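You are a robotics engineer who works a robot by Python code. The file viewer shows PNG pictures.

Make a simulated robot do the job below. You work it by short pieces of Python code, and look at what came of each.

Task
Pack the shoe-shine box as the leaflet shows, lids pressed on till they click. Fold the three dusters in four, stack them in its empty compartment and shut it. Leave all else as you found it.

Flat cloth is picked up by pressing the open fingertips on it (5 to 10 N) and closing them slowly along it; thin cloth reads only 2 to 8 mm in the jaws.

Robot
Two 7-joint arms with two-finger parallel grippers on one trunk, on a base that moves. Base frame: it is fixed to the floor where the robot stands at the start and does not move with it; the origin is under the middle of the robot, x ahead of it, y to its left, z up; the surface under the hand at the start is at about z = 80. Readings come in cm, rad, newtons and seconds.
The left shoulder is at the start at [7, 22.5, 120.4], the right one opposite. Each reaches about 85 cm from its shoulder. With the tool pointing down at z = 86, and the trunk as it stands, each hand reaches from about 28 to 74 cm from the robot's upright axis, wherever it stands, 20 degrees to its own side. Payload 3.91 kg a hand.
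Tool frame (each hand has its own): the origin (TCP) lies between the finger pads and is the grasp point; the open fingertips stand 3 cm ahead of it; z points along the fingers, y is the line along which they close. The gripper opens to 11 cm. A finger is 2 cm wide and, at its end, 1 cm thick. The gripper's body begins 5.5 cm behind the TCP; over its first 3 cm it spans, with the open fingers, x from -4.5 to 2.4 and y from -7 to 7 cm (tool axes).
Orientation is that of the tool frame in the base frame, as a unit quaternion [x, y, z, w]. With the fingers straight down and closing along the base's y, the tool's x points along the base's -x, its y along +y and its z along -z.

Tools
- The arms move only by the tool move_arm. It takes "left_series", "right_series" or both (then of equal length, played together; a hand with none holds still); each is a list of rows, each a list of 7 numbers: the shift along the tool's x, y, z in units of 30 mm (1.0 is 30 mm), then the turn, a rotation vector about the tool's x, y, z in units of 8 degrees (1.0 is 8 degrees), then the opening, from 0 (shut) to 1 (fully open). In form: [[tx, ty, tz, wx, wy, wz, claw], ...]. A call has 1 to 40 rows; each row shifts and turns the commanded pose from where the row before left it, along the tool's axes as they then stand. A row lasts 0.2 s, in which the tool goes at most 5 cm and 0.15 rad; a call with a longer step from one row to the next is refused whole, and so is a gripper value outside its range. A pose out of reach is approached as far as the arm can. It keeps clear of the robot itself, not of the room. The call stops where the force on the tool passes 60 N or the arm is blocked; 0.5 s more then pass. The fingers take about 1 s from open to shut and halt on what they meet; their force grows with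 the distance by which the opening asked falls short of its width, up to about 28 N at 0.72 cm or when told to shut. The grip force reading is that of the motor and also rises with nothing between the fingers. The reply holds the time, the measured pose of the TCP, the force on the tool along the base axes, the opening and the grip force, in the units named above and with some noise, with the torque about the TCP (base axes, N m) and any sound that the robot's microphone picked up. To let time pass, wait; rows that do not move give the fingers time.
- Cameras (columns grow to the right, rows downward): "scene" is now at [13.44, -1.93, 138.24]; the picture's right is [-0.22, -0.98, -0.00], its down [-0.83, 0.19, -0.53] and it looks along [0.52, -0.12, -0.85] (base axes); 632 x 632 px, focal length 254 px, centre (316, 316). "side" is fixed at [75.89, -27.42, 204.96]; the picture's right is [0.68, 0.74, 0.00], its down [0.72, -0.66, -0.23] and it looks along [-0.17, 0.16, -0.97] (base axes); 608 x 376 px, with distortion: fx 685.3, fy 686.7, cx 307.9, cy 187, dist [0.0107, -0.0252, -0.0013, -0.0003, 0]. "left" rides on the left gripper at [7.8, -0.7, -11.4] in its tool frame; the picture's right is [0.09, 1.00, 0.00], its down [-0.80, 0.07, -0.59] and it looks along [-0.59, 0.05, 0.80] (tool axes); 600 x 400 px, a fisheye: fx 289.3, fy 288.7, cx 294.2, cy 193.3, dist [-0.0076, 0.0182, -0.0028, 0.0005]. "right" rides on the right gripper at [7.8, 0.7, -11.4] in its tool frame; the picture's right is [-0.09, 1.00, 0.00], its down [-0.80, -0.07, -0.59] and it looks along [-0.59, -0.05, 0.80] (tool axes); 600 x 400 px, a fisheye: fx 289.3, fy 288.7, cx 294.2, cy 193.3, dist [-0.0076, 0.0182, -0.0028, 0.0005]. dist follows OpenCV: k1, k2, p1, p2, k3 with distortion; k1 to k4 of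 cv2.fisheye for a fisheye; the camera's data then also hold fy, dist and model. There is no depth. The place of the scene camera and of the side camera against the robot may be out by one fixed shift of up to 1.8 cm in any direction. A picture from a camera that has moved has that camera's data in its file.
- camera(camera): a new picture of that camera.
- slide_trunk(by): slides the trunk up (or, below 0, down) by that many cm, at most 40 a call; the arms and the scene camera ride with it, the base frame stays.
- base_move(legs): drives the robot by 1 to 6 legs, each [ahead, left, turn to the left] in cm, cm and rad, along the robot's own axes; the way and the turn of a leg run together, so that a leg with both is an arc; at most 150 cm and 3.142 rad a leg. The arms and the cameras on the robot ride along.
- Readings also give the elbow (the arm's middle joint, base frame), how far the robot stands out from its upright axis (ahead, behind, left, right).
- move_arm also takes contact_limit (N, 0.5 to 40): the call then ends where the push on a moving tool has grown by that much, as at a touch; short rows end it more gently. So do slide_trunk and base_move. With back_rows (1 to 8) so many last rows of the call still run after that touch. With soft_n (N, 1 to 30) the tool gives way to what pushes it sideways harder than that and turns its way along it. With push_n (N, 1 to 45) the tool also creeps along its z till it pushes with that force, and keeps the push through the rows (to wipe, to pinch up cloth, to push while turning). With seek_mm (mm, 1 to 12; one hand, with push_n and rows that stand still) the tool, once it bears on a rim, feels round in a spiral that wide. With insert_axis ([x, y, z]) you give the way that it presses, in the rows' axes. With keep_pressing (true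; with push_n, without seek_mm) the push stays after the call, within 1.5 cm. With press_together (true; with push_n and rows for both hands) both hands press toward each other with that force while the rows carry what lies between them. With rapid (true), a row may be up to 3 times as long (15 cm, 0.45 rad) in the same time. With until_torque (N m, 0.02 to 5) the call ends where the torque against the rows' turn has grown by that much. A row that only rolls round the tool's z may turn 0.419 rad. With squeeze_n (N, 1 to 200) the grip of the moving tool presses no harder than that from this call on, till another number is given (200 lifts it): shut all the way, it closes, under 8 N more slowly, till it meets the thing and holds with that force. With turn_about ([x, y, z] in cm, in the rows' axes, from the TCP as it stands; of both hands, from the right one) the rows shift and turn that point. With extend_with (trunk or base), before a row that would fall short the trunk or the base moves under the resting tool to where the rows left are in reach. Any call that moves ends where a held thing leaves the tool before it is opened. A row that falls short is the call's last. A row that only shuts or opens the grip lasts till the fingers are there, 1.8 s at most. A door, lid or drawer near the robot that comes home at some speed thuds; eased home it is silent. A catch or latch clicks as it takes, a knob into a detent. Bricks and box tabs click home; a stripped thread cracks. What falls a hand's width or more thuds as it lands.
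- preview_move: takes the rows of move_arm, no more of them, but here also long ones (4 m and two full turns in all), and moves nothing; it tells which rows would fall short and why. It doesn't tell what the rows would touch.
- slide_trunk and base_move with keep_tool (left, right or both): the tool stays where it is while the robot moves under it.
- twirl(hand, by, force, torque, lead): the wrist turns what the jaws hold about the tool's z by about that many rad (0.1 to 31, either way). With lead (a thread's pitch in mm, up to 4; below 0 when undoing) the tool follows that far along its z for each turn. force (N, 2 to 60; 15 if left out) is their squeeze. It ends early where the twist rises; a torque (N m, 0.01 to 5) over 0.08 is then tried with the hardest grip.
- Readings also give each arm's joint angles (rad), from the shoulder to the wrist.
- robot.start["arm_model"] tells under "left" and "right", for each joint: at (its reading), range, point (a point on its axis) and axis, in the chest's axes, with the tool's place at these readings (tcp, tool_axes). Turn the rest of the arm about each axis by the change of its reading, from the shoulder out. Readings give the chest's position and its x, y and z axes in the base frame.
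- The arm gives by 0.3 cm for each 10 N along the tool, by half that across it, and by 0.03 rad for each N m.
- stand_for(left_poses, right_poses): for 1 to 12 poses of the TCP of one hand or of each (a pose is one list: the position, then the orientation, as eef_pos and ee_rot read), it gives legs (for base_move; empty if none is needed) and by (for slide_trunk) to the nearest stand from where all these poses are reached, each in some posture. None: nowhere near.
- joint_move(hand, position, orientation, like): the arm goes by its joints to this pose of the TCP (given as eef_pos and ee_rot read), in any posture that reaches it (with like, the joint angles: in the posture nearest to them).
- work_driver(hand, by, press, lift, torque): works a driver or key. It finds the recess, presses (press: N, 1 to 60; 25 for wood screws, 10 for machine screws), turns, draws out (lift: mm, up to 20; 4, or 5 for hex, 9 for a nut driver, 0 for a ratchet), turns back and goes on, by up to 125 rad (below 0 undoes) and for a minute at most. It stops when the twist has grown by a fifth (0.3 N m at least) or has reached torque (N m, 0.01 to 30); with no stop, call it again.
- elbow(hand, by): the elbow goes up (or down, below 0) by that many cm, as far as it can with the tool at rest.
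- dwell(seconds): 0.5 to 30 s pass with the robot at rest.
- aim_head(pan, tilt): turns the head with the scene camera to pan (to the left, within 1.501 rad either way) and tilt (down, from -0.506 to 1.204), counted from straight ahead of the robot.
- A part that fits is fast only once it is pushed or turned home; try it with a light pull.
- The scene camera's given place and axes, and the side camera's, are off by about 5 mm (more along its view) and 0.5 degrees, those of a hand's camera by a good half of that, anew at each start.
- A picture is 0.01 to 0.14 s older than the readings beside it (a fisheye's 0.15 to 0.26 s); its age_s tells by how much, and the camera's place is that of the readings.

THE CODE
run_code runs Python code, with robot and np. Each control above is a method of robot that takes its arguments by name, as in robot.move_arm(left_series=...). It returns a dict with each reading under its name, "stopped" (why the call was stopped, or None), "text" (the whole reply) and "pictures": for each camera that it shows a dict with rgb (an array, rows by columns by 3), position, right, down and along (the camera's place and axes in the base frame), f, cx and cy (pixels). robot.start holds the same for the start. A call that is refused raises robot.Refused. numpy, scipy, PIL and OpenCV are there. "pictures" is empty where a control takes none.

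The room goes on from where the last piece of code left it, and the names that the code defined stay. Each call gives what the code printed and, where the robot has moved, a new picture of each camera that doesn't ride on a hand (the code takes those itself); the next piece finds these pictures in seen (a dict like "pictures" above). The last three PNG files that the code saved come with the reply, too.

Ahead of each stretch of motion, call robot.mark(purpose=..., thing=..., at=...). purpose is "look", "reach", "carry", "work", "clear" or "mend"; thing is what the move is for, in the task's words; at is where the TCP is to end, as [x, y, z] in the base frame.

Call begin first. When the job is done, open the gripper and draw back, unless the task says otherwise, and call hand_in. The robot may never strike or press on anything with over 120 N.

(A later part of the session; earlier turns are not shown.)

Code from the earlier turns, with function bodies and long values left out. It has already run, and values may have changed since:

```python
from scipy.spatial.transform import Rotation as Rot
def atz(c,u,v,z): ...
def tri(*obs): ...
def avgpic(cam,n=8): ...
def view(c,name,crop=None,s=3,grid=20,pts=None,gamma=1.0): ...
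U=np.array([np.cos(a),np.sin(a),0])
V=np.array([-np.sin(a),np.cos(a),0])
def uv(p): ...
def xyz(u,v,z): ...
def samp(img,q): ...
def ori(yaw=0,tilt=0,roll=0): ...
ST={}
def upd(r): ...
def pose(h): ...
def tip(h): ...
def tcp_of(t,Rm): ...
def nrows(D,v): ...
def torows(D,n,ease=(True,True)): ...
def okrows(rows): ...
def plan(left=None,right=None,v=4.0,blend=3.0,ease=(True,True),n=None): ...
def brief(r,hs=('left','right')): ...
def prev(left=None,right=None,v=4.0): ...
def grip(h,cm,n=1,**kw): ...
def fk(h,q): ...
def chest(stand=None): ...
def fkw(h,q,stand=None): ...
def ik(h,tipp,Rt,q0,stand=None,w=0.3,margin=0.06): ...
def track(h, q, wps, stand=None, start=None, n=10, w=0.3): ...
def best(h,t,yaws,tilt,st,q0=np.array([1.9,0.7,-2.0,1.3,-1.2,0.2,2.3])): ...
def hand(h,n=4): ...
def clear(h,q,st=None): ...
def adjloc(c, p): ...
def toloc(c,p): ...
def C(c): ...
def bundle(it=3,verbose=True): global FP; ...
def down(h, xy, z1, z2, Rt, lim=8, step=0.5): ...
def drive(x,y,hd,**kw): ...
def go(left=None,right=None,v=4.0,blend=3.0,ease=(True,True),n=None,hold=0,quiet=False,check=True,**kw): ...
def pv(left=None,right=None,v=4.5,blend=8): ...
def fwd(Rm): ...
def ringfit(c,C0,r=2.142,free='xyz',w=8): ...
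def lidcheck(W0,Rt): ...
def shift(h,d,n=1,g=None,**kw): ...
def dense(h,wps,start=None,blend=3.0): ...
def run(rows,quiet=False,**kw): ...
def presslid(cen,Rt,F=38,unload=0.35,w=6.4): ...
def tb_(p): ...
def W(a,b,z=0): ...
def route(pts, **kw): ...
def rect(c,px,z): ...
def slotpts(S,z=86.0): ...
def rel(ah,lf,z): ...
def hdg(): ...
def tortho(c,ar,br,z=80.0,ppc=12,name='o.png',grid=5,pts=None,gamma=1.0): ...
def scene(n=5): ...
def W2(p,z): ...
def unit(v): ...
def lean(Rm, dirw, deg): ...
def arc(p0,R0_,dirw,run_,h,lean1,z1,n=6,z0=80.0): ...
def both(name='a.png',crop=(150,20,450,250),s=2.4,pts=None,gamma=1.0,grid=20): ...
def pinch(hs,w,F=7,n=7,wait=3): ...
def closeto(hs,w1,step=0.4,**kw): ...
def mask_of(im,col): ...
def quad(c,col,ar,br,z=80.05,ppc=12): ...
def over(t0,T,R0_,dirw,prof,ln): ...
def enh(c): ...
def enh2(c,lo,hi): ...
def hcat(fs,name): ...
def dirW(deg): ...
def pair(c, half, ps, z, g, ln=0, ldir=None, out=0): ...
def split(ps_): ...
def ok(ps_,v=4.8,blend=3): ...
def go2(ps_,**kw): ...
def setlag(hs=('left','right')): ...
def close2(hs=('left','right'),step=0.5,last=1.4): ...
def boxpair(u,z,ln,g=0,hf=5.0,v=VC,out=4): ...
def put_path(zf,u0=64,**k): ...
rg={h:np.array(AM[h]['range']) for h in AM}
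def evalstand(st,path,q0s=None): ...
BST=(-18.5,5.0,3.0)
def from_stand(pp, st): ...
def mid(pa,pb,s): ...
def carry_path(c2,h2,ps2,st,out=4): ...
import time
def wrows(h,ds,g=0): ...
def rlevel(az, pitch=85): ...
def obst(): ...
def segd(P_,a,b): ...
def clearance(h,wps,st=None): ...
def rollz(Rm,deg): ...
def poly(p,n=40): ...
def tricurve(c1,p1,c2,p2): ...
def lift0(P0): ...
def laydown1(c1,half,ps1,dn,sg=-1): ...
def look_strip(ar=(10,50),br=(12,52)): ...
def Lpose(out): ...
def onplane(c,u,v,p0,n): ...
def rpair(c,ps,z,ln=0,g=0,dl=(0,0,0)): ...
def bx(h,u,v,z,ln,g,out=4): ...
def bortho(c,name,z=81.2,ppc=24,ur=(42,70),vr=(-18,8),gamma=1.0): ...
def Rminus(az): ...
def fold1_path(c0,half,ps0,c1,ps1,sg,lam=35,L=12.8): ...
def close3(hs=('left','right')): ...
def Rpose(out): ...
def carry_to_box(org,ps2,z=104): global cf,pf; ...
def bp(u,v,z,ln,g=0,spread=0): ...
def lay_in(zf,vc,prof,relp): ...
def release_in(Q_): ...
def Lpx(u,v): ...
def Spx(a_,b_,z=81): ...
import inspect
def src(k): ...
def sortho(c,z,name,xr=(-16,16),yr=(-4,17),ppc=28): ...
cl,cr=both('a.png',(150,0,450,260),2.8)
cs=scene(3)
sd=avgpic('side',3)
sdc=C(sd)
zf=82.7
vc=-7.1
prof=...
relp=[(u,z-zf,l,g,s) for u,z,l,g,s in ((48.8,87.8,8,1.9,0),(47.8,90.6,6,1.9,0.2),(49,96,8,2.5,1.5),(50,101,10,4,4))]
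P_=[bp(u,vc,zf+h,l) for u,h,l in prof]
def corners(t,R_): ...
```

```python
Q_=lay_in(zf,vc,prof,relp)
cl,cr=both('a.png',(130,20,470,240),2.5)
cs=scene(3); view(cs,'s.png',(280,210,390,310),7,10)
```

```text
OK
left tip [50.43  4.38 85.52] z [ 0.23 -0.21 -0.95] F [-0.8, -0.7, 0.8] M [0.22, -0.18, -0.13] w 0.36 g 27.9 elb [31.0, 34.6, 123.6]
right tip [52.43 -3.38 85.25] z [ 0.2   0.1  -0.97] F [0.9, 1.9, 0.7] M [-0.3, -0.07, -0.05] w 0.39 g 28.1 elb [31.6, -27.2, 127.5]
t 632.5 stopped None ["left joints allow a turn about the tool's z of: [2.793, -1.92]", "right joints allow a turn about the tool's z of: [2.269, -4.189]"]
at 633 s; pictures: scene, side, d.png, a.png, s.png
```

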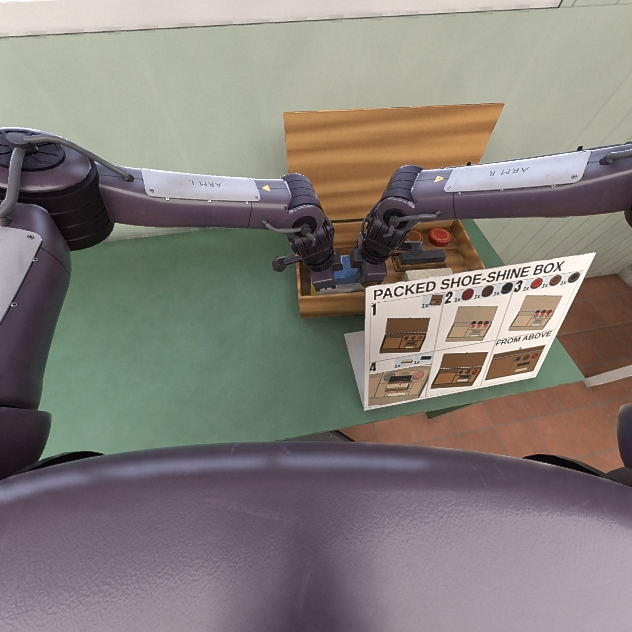

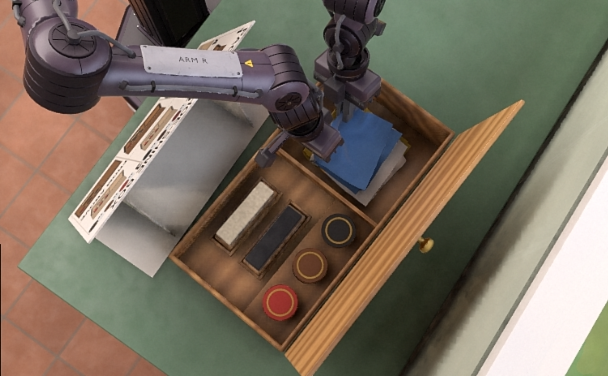

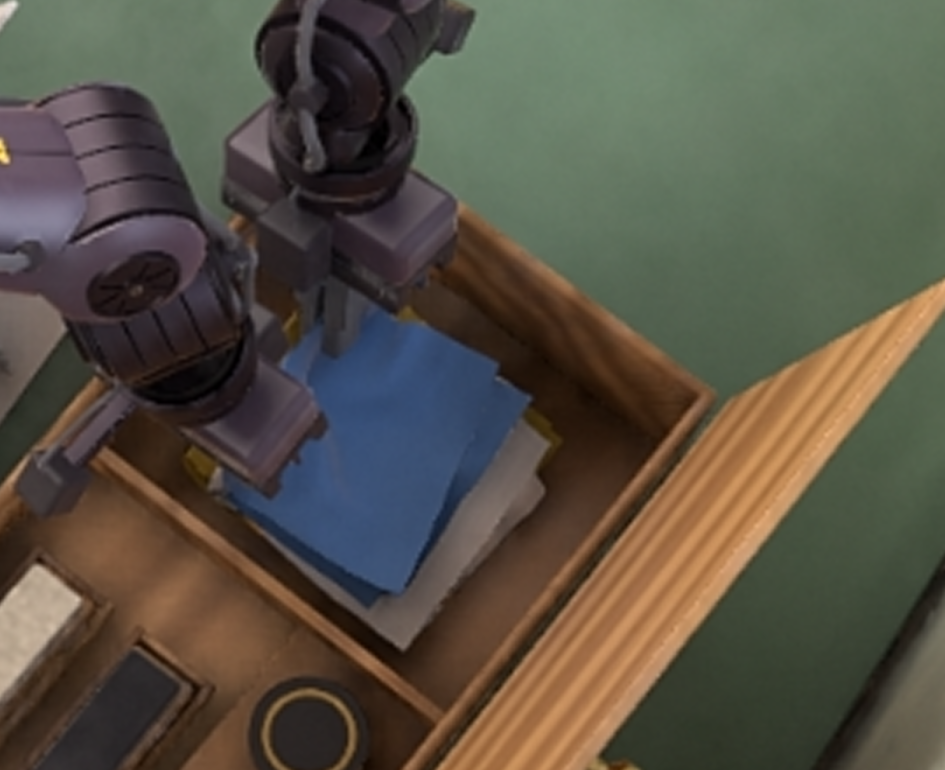

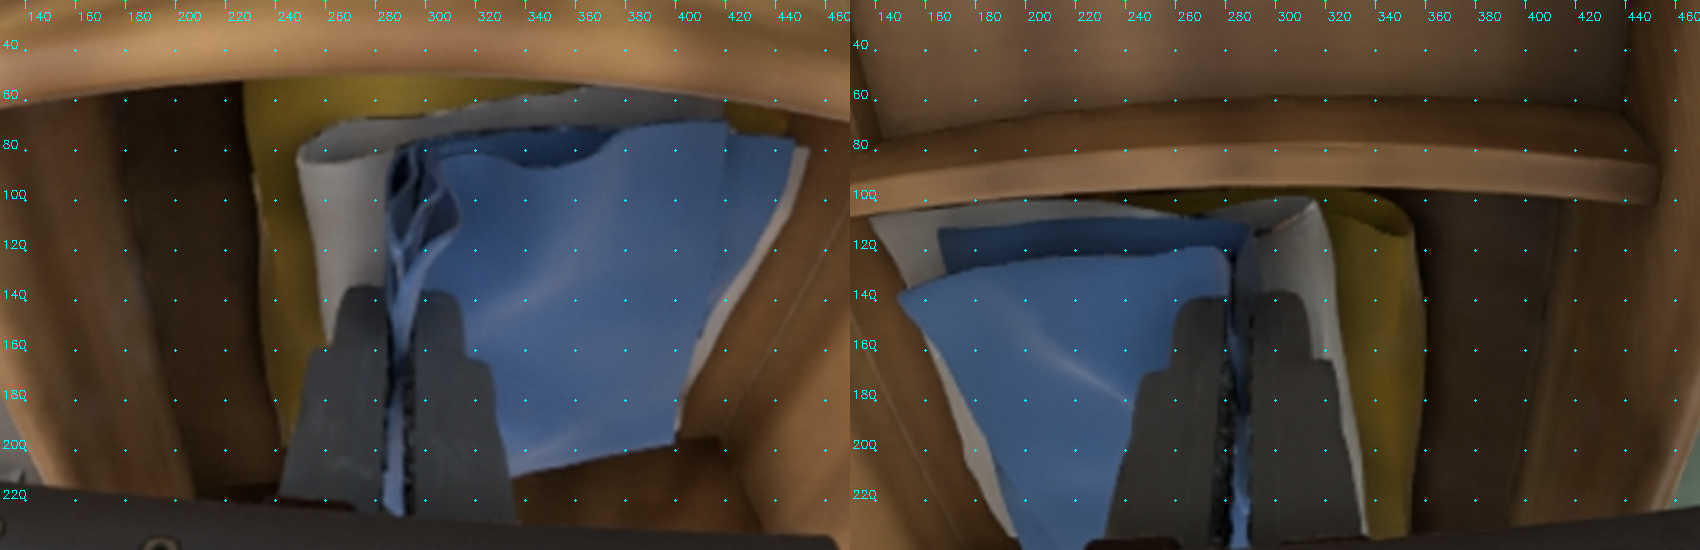

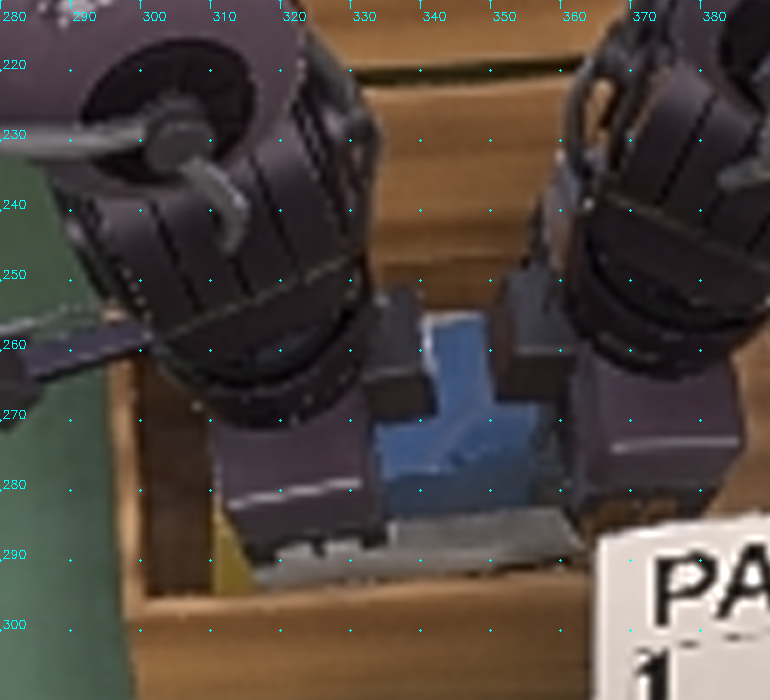

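```python
sd=avgpic('side',10); sd['h']='side'; sdc=C(sd); cs=scene(6)
view(sdc,'d.png',(390,205,470,285),11,5)
view(sdc,'d2.png',(270,60,608,376),3,20)
view(cs,'s.png',(200,0,620,260),2.6,20)
for z in (109,110,111,112,113,114): print(z,uv(atz(sdc,427,245,z)))
print('wall u at knob', [uv(W(69,b,80)) for b in (-30,-20,-10)])
print([k for k in ST.keys()]); print('shoulder', uv(np.array(ST['chest position'])) if 'chest position' in ST else None)
```

```text
109 [ 75.71 -17.82 109.  ]
110 [ 75.67 -18.04 110.  ]
111 [ 75.64 -18.27 111.  ]
112 [ 75.6  -18.49 112.  ]
113 [ 75.56 -18.72 113.  ]
114 [ 75.52 -18.94 114.  ]
wall u at knob [array([ 87.21, -22.36,  80.  ]), array([ 86.32, -12.39,  80.  ]), array([85.44, -2.43, 80.  ])]
['stopped', 't', 'left_eef_pos', 'left_ee_rot', 'left_wrist_force', 'left_moment', 'left_gripper_width', 'left_finger_force', 'left_joint angles', 'left_elbow', 'right_eef_pos', 'right_ee_rot', 'right_wrist_force', 'right_moment', 'right_gripper_width', 'right_finger_force', 'right_joint angles', 'right_elbow', 'trunk travel left (down, up)', 'robot x, y, heading', 'stands out', 'chest position', 'chest axes', 'head pan, tilt', "left joints allow a turn about the tool's z of", "right joints allow a turn about the tool's z of", 'left_mean force', 'right_mean force', 'right hand out of reach, approached as far as the arm can', 'stopped in row 5 (left hand)', 'stopped in row 6 (left hand)', 'heard', 'stopped in row 4 (left hand)', 'stopped in row 12 (right hand)']
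shoulder [ -2.77   5.77 122.04]
at 633 s; pictures: d.png, d2.png, s.png
```

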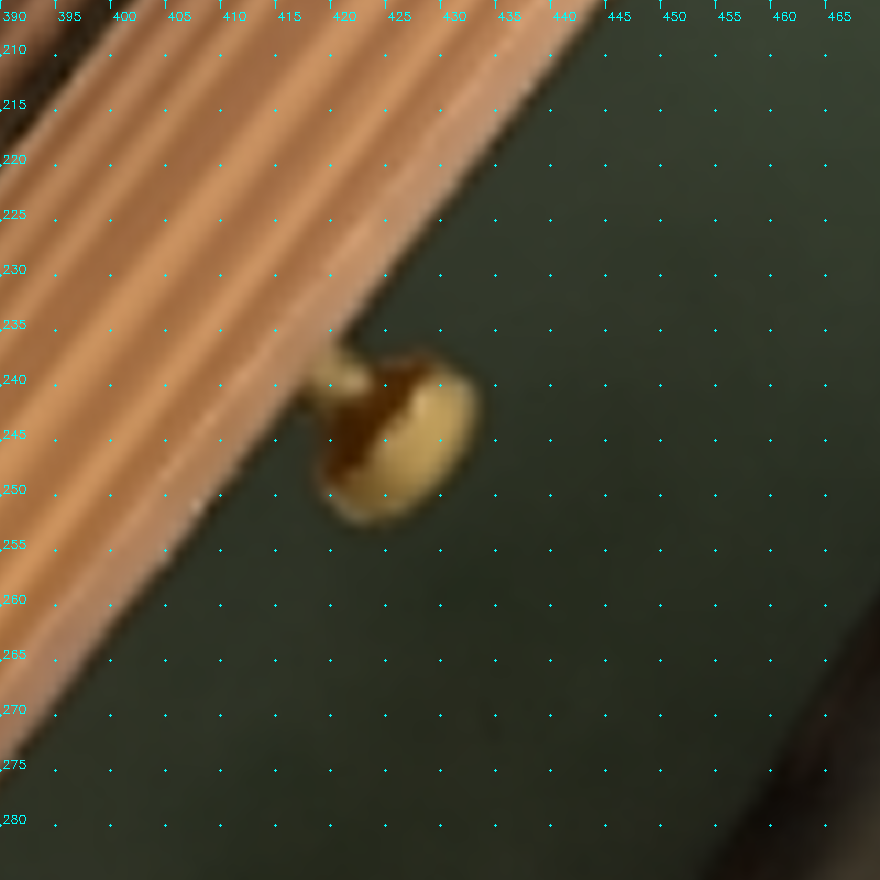

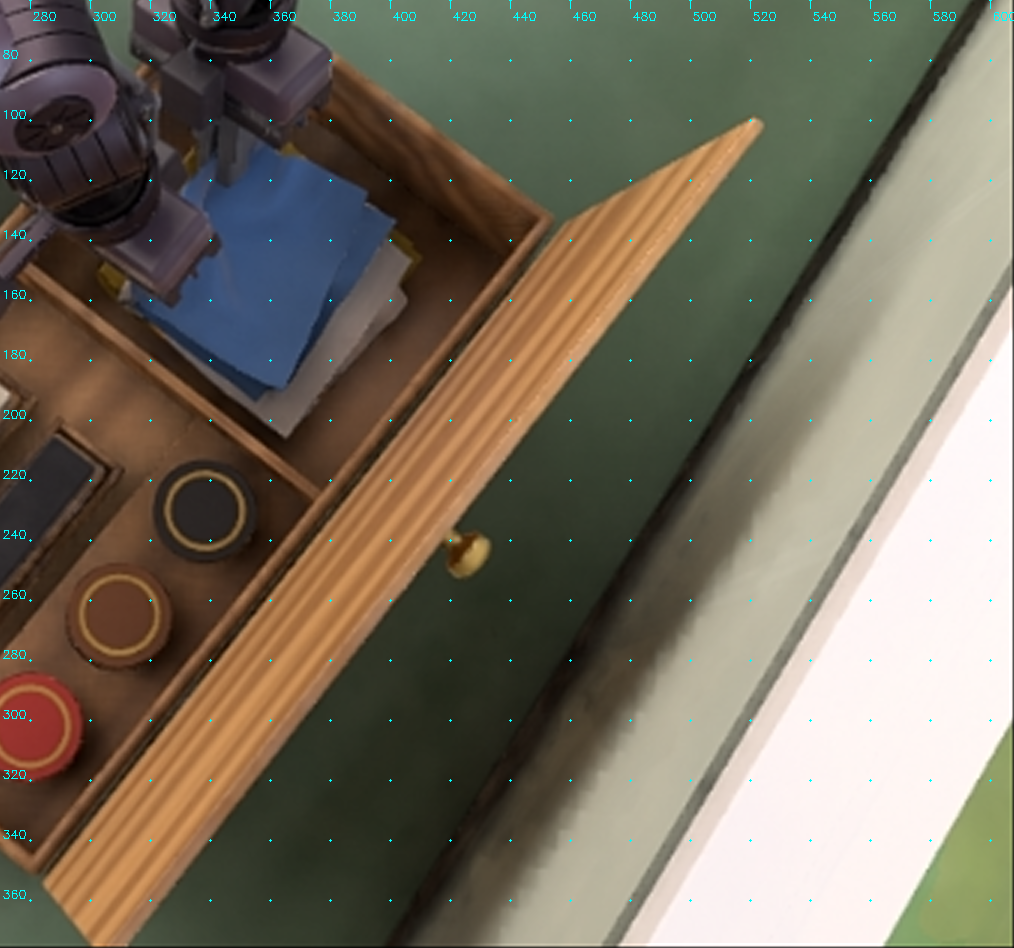

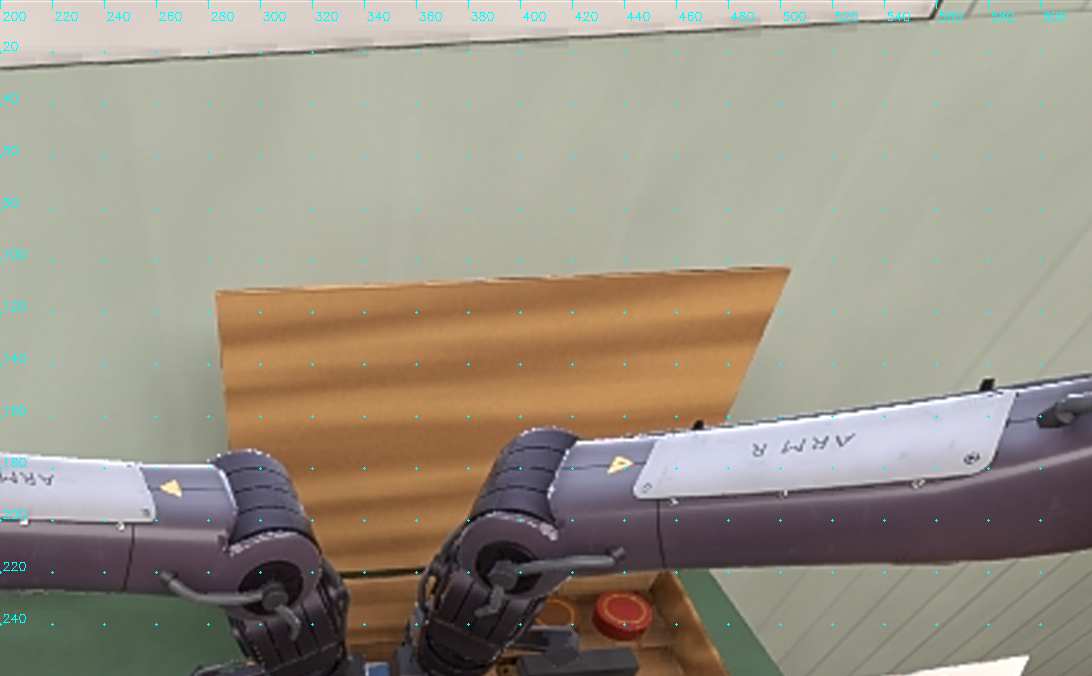

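```python
def tricurve2(c1,p1,c2,p2):
    for u in p1:
        o=[tri((c1,*u),(c2,*v)) for v in poly(p2,400)]; X,e=min(o,key=lambda x:x[1].sum()); print(uv(X),tb_(X),e)
print('sill lower edge'); tricurve2(sdc,[(505,326),(560,235),(606,157)],cs,[(200,26),(380,17),(558,7)])
print('lid top corners')
X1,e=tri((sdc,521,99.5),(cs,283,112)); print(uv(X1),e)
print('lid top edge'); tricurve2(sdc,[(470,165.5),(419,231),(360,307)],cs,[(283,112),(400,107.3),(503.5,102.7)])
print('lid bottom corner',uv(tri((sdc,458.5,134),(cs,291,222))[0]))
print(ST['trunk travel left (down, up)'], ST['stands out'])
```

```text
sill lower edge
[ 87.51 -23.31 125.06] [ 69.22 -30.98 125.06] [0.04 0.04]
[ 86.48 -10.67 125.05] [ 69.31 -18.29 125.05] [0.02 0.02]
[ 85.41   0.64 125.11] [ 69.25  -6.94 125.11] [0.04 0.04]
lid top corners
[ 73.46   5.49 114.81] [0.16 0.16]
lid top edge
[ 73.5   -6.81 114.81] [ 56.73 -13.3  114.81] [0.02 0.02]
[ 73.56 -18.27 114.72] [ 55.77 -24.72 114.72] [0.01 0.01]
[ 73.61 -31.02 114.67] [ 54.69 -37.42 114.67] [0.01 0.01]
lid bottom corner [69.12  5.92 90.29]
[-71.5, 22.5] [60.0, 26.0, 35.0, 42.0]
at 633 s; pictures: none, as the robot has not moved
```

```python
HG=np.array([68.8,89.7]); KN=np.array([75.6,112.0]); vk=-18.5
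def arc(th,p=KN):   # th: degrees of closing from the open stop
    a=np.radians(th); d=p-HG; return HG+np.array([d[0]*np.cos(a)-d[1]*np.sin(a),d[0]*np.sin(a)+d[1]*np.cos(a)])
print([arc(t).round(1) for t in (0,10,30,60,90,100)])
RK=ori(8.4,0)
def pz(t,R_): return [*map(float,tcp_of(t,R_)),*map(float,Rot.from_matrix(R_).as_quat())]
for ln in (0,5):
    Rk=lean(RK,U,ln)
    ps_=[pz(xyz(76,vk,117),Rk)]+[pz(xyz(arc(t)[0],vk,arc(t)[1]-0.8),Rk) for t in (0,25,50,75,100)]
    r=robot.stand_for(right_poses=ps_); print(ln,r if not isinstance(r,dict) else r['text'])
```

```text
[array([ 75.6, 112. ]), array([ 71.6, 112.8]), array([ 63.5, 112.4]), array([ 52.9, 106.7]), array([46.5, 96.5]), array([45.7, 92.5])]
0 legs: [[15.0, 0.0, 0.0], [0.0, 0.0, 0.262]]
by: 10.0
5 legs: [[15.0, 0.0, 0.0], [0.0, 0.0, 0.262]]
by: 10.0
at 633 s; pictures: scene, side
```

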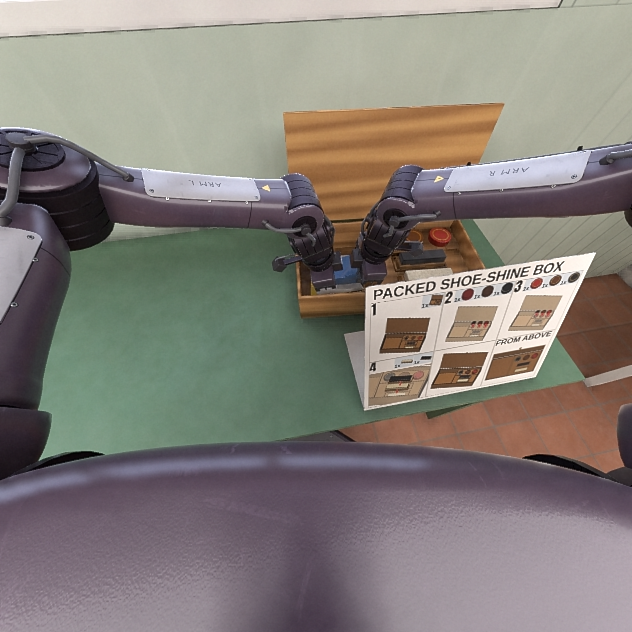

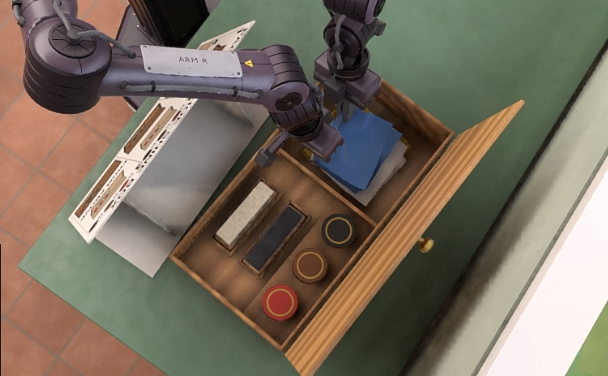

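```python
print([k for k in robot.start.keys()])
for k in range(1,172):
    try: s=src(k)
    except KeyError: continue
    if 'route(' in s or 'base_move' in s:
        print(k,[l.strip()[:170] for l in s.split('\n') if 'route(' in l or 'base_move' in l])
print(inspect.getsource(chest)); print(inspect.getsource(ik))
for h in ('left','right'):
    p,Rm,pts_=fkw(h,np.array(ST[h+'_joint angles'])); print(h,[uv(x).round(1) for x in pts_], uv(p))
print(rg['right'])
```

```text
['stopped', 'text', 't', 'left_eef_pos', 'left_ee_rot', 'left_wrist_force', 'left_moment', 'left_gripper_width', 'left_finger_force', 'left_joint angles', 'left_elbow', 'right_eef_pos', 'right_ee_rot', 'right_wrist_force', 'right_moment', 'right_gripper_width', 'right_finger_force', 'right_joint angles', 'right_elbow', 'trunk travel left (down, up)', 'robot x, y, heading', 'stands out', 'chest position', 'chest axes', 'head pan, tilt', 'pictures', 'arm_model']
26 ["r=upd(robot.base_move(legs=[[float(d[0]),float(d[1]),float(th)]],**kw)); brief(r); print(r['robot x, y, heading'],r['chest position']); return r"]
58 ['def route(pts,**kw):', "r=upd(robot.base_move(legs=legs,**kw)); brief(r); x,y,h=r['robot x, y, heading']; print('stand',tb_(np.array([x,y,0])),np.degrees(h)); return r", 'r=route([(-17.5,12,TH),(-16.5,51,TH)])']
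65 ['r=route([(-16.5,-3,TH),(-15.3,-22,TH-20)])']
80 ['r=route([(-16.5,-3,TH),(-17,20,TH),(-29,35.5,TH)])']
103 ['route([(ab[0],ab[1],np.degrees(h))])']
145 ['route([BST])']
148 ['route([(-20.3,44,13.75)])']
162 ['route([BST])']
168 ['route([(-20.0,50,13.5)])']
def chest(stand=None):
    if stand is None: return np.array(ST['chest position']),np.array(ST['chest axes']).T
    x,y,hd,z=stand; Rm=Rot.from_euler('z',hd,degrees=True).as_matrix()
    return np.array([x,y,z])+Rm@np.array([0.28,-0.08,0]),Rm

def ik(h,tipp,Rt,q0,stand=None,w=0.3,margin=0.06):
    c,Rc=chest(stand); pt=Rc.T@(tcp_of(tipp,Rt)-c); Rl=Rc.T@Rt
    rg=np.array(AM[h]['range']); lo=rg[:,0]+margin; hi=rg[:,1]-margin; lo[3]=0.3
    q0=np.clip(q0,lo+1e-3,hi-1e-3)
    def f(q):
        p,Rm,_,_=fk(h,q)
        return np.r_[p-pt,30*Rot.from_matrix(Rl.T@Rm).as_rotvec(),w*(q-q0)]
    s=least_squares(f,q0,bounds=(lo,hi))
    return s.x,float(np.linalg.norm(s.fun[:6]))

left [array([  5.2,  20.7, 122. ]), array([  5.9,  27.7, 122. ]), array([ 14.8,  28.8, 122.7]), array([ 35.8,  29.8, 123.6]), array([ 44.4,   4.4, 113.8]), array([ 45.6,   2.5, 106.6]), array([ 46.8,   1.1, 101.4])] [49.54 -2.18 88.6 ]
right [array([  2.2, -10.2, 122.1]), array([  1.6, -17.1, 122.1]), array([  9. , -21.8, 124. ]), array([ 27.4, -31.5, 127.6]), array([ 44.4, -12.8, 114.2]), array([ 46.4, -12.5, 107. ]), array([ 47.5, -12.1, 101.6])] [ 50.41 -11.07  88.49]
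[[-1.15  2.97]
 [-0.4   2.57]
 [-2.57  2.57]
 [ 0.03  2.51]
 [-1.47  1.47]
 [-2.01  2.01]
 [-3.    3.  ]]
at 633 s; pictures: none, as the robot has not moved
```

```python
release_in(Q_)
cl=C(hand('left',6)); cr=C(hand('right',6))
bortho(cl,'_l.png',83.3,gamma=0.7); bortho(cr,'_r.png',83.3,gamma=0.7); hcat(['_l.png','_r.png'],'a.png')
sd=avgpic('side',6); view(sd,'d.png',(280,60,450,230),5,0,gamma=0.75)
cs=scene(4); view(enh2(cs,20,230),'s.png',(290,225,380,305),9,10)
```

```text
left tip [ 48.42   8.03 101.21] z [ 0.2  -0.21 -0.95] F [-0.5, -1.7, 1.6] M [0.41, 0.02, -0.08] w 3.86 g 0.1 elb [27.9, 39.4, 131.5]
right tip [ 51.69  -7.64 101.01] z [ 0.16  0.1  -0.98] F [-0.3, 1.5, -0.9] M [-0.06, -0.25, -0.19] w 4.1 g 0.1 elb [26.7, -31.3, 135.3]
t 636.3 stopped None ["left joints allow a turn about the tool's z of: [4.887, -1.745]", "right joints allow a turn about the tool's z of: [2.094, -4.189]"]
at 636 s; pictures: scene, side, a.png, d.png, s.png
```

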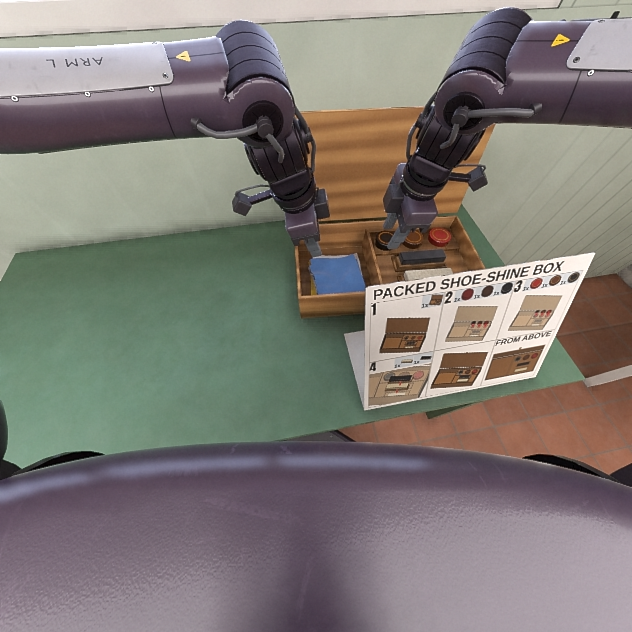

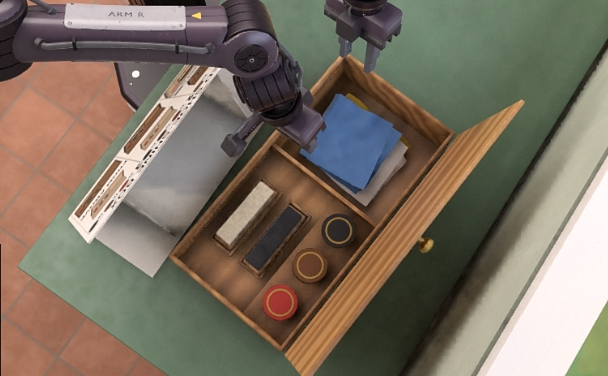

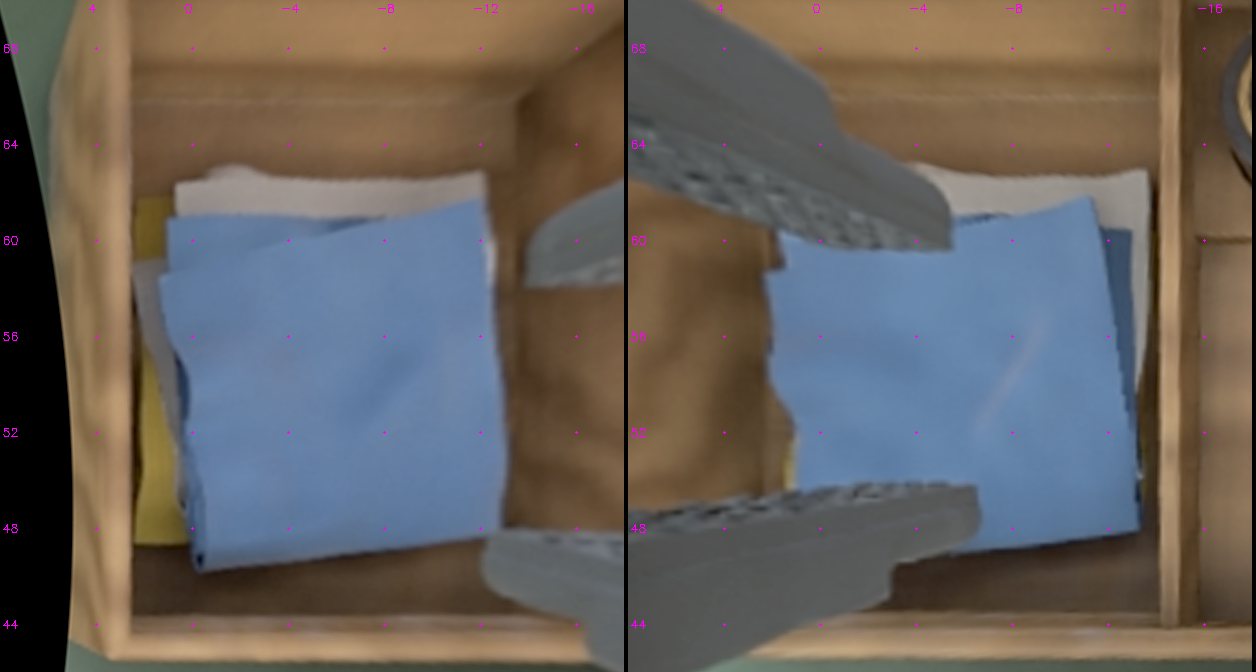

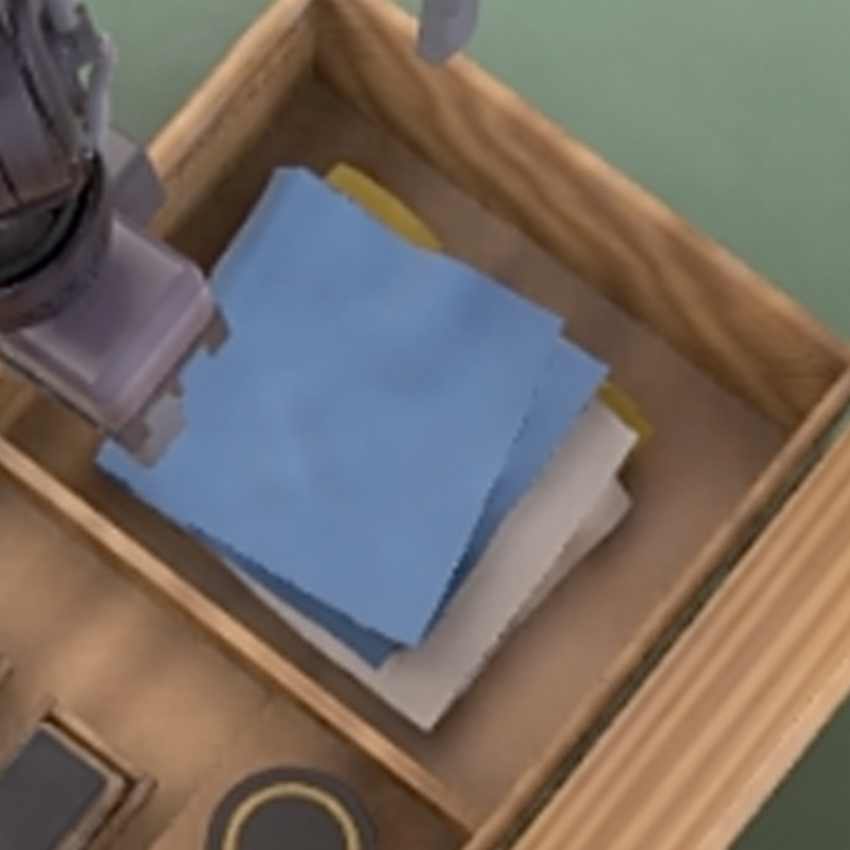

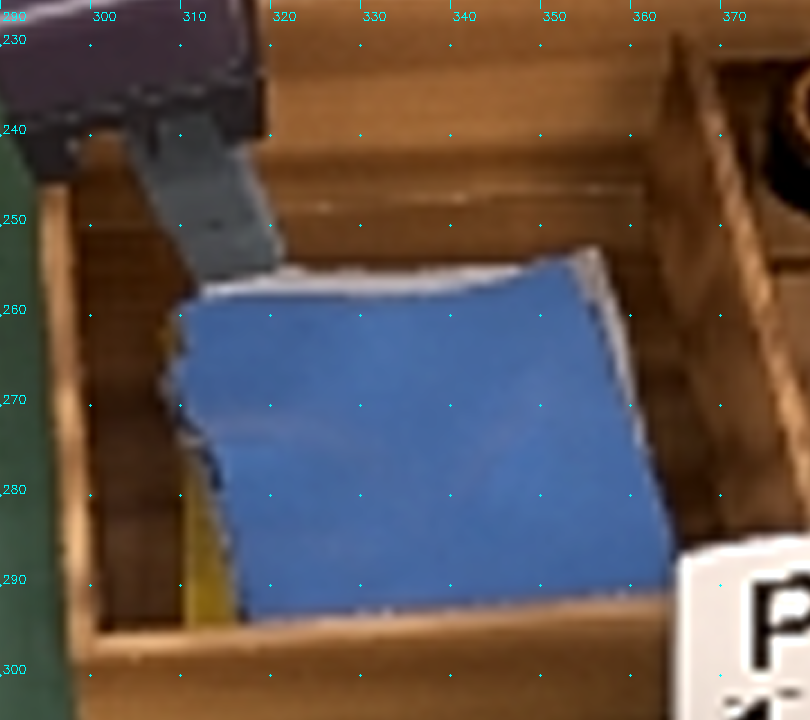

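```python
cs=scene(16); view(cs,'s.png',(355,245,605,415),6,0)
sd=avgpic('side',10); view(sd,'d.png',(160,40,470,360),3.6,0,gamma=0.85)
cr=C(hand('right',8)); view(cr,'r.png',s=2.2,grid=0,gamma=0.85)
```

```text
at 636 s; pictures: s.png, d.png, r.png
```

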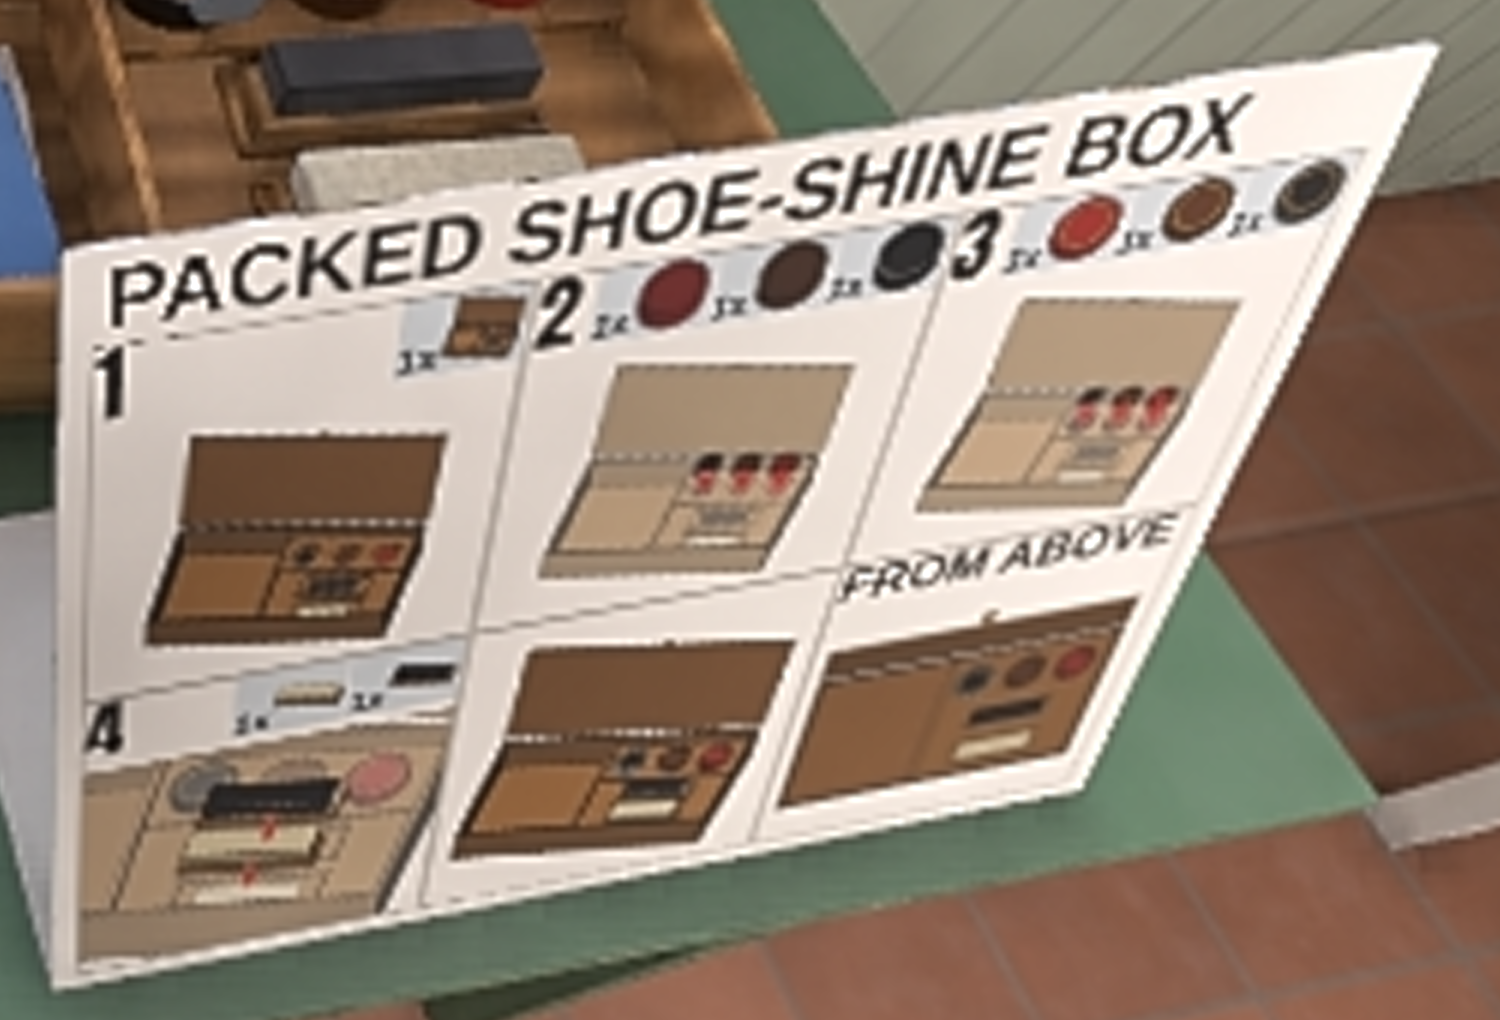

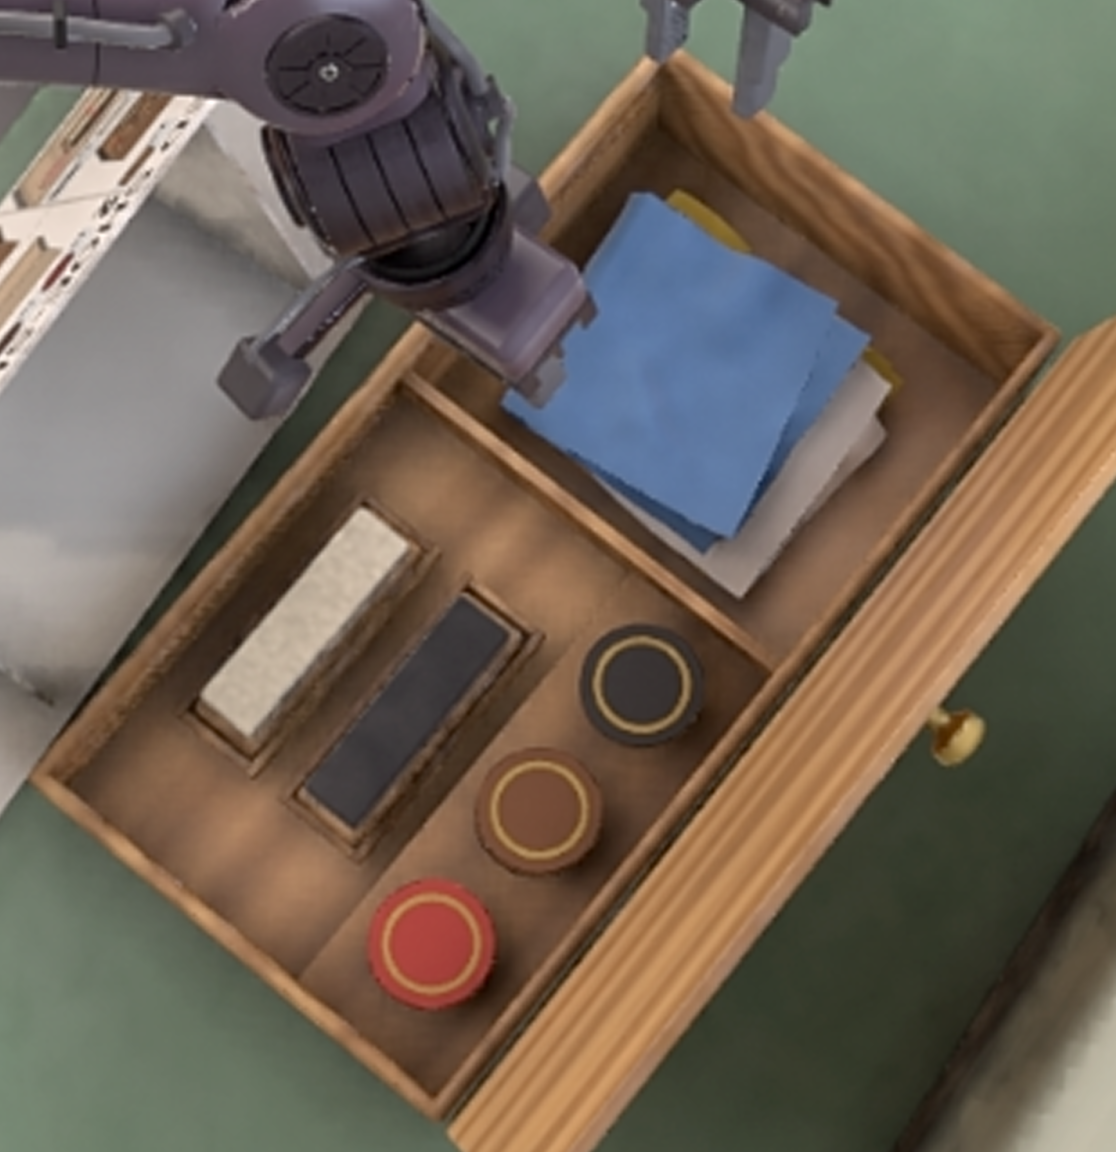

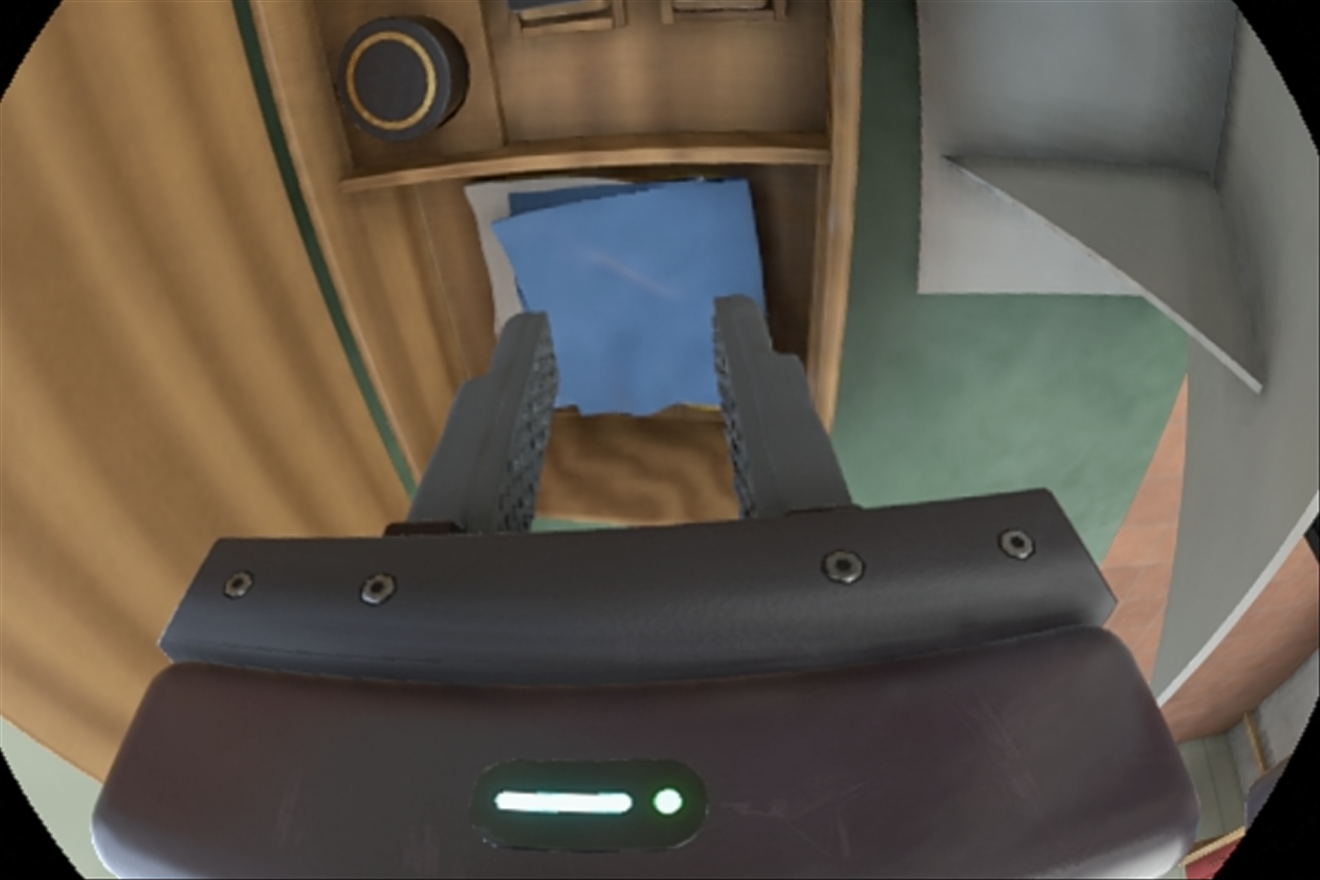

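```python
HG=np.array([69.1,89.5]); RL_=25.57; VL=2.4; WL=3.8
def Rlid(L,out=14): return lean(lean(ori(8.4-90,0),-V,out),U,L)
def lidpose(th,L,e=1.9,gap=0.0,w=WL,back=0.0):
    t_,l_=np.radians(th),np.radians(L)
    Ei=HG+RL_*np.array([-np.cos(t_),np.sin(t_)]); f=np.array([np.sin(l_),-np.cos(l_)]); n=np.array([np.cos(l_),np.sin(l_)])
    ph=t_-(np.pi/2-l_)
    Tl=Ei+e*f-(e*np.tan(ph) if ph>0 else 0)*n-gap*n
    c=Tl+n*w/2-f*(0.25+back)
    return (xyz(c[0],VL,c[1]),Rlid(L),w)
Lof=lambda th: 45-3*th/99.
pre=lidpose(99.1,42,gap=0.45,back=4.0); pre=(pre[0],pre[1],4.2)
swing=[lidpose(99.1,42,gap=0.45)]+[lidpose(t,Lof(t),gap=0.3 if t>80 else 0) for t in (92,84,76,68,60,52,44,36,28,20,13,7)]
Lp=[(xyz(57,3.5,110),Rlid(24),4.2),(xyz(65,3,117),Rlid(36),4.2),pre]
Rrest=lean(lean(ori(8.4+90,0),V,4),U,22)
Rp=[(xyz(48.5,-17,108),lean(lean(ori(8.4+90,0),V,4),U,14),4.1),(xyz(45,-20,114),Rrest,4.1),(xyz(42,-22,116.5),Rrest,4.1)]
pv(Lp,Rp,v=3.2,blend=4); pv(Lp+swing,None,v=4.5,blend=1)
print([uv(p[0]).round(1) for p in [pre]+swing])
clearance('left',Lp+swing[::2]); print(); clearance('right',Rp)
```

```text
11 every row is in reach
18 every row is in reach
[array([ 70.9,   2.4, 115.9]), array([ 73.6,   2.4, 112.9]), array([ 70.9,   2.4, 113.7]), array([ 67.7,   2.4, 113.8]), array([ 64.7,   2.4, 113.7]), array([ 61.5,   2.4, 112.8]), array([ 58.5,   2.4, 111.4]), array([ 55.7,   2.4, 109.6]), array([ 53.2,   2.4, 107.4]), array([ 50.9,   2.4, 104.7]), array([ 49. ,   2.4, 101.6]), array([47.6,  2.4, 98.4]), array([46.7,  2.4, 95.4]), array([46.2,  2.4, 92.8])]
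err 0.0 leaflet 18 lid 12 box 21 elbow [ 19.  33. 135.] wristz 136 camz 121 q [ 2.1  0.4 -1.8  1.6 -1.2  0.1  1.2]
err 0.0 leaflet 26 lid 8 box 27 elbow [ 18.  30. 137.] wristz 140 camz 127 q [ 2.1  0.3 -1.8  1.3 -1.1  0.1  1.1]
err 0.0 leaflet 29 lid 3 box 25 elbow [ 19.  28. 135.] wristz 137 camz 125 q [ 2.1  0.3 -1.9  1.1 -1.   0.   1. ]
err 0.0 leaflet 30 lid -1 box 22 elbow [ 20.  26. 133.] wristz 134 camz 122 q [ 2.   0.2 -1.9  1.  -0.9  0.1  0.9]
err 0.0 leaflet 25 lid 4 box 23 elbow [ 19.  30. 135.] wristz 135 camz 123 q [ 2.1  0.3 -1.9  1.3 -1.  -0.1  1.1]
err 0.0 leaflet 20 lid 10 box 22 elbow [ 19.  33. 136.] wristz 134 camz 122 q [ 2.1  0.4 -1.9  1.6 -1.  -0.2  1.2]
err 0.0 leaflet 14 lid 15 box 19 elbow [ 18.  34. 135.] wristz 132 camz 118 q [ 2.1  0.5 -1.9  1.9 -1.1 -0.3  1.4]
err 0.0 leaflet 9 lid 19 box 14 elbow [ 19.  34. 134.] wristz 127 camz 113 q [ 2.   0.5 -1.9  2.  -1.1 -0.4  1.5]
err 0.0 leaflet 5 lid 21 box 8 elbow [ 20.  32. 131.] wristz 121 camz 107 q [ 1.9  0.4 -2.   2.1 -1.  -0.6  1.6]
err 0.0 leaflet 5 lid 22 box 2 elbow [ 22.  31. 128.] wristz 115 camz 101 q [ 1.8  0.4 -2.1  2.1 -1.  -0.8  1.6]

err 0.0 leaflet 8 lid 19 box 19 elbow [ -1. -38. 137.] wristz 136 camz 121 q [ 2.3  0.7 -2.1  1.8 -1.2  0.4  1. ]
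err 0.0 leaflet 10 lid 24 box 25 elbow [ -7. -42. 137.] wristz 140 camz 127 q [ 2.5  0.9 -2.1  2.  -1.3  0.3  0.9]
err 0.0 leaflet 11 lid 28 box 28 elbow [-10. -43. 137.] wristz 143 camz 129 q [ 2.6  1.  -2.   2.  -1.4  0.4  0.9]
at 636 s; pictures: scene, side
```

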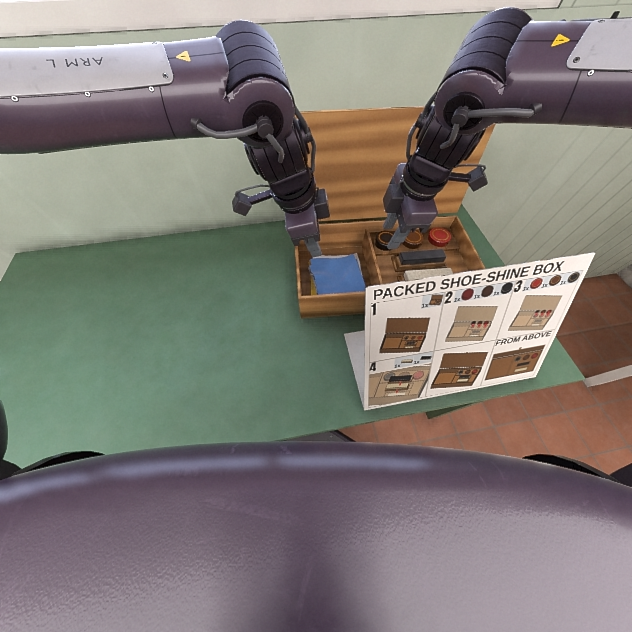

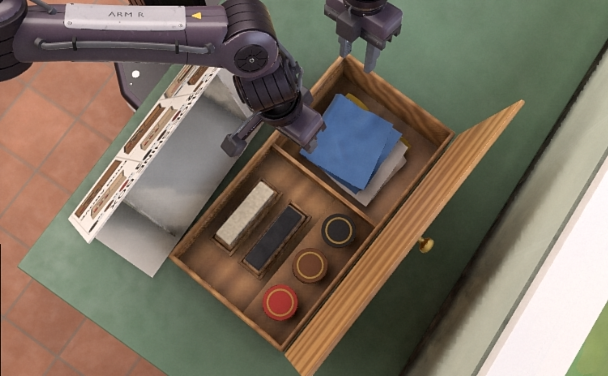

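```python
THING='shoe-shine box lid'
clA=C(hand('left',4))
robot.mark(purpose='reach',thing=THING,at=[float(x) for x in tcp_of(*swing[0][:2])])
Rp=[(xyz(49,-16.5,106),lean(lean(ori(8.4+90,0),V,4),U,13),4.1),(xyz(47,-18,110.5),lean(lean(ori(8.4+90,0),V,4),U,18),4.1),(xyz(45,-20,114),Rrest,4.1)]
go(left=Lp,right=Rp,v=3.2,blend=4)
clB=C(hand('left',6)); sd=avgpic('side',4); sd['h']='side'; sdc=C(sd)
Ei=HG+RL_*np.array([-np.cos(np.radians(99.1)),np.sin(np.radians(99.1))])
mk=[xyz(Ei[0],5.5,Ei[1]),xyz(Ei[0]+0.79,5.5,Ei[1]-0.13),xyz(Ei[0],2.4,Ei[1]),xyz(69.2,5.5,90.2)]
view(clB,'l.png',(150,0,450,240),4.5,10,pts=mk)
view(clA,'l0.png',s=2,pts=mk)
```

```text
left tip [ 69.9   12.75 115.84] z [ 0.68 -0.14 -0.72] F [-1.2, 0.9, 2.3] M [0.0, 0.06, -0.09] w 4.17 g 0.1 elb [27.6, 35.51, 135.3]
right tip [ 47.43 -13.1  114.05] z [ 0.36  0.12 -0.93] F [-0.4, 1.2, 0.3] M [0.07, -0.1, -0.25] w 4.1 g 0.0 elb [17.6, -38.5, 137.6]
t 639.6 stopped None ["left joints allow a turn about the tool's z of: [4.363, -5.061]", "right joints allow a turn about the tool's z of: [2.094, -4.014]"]
at 640 s; pictures: scene, side, l.png, l0.png
```

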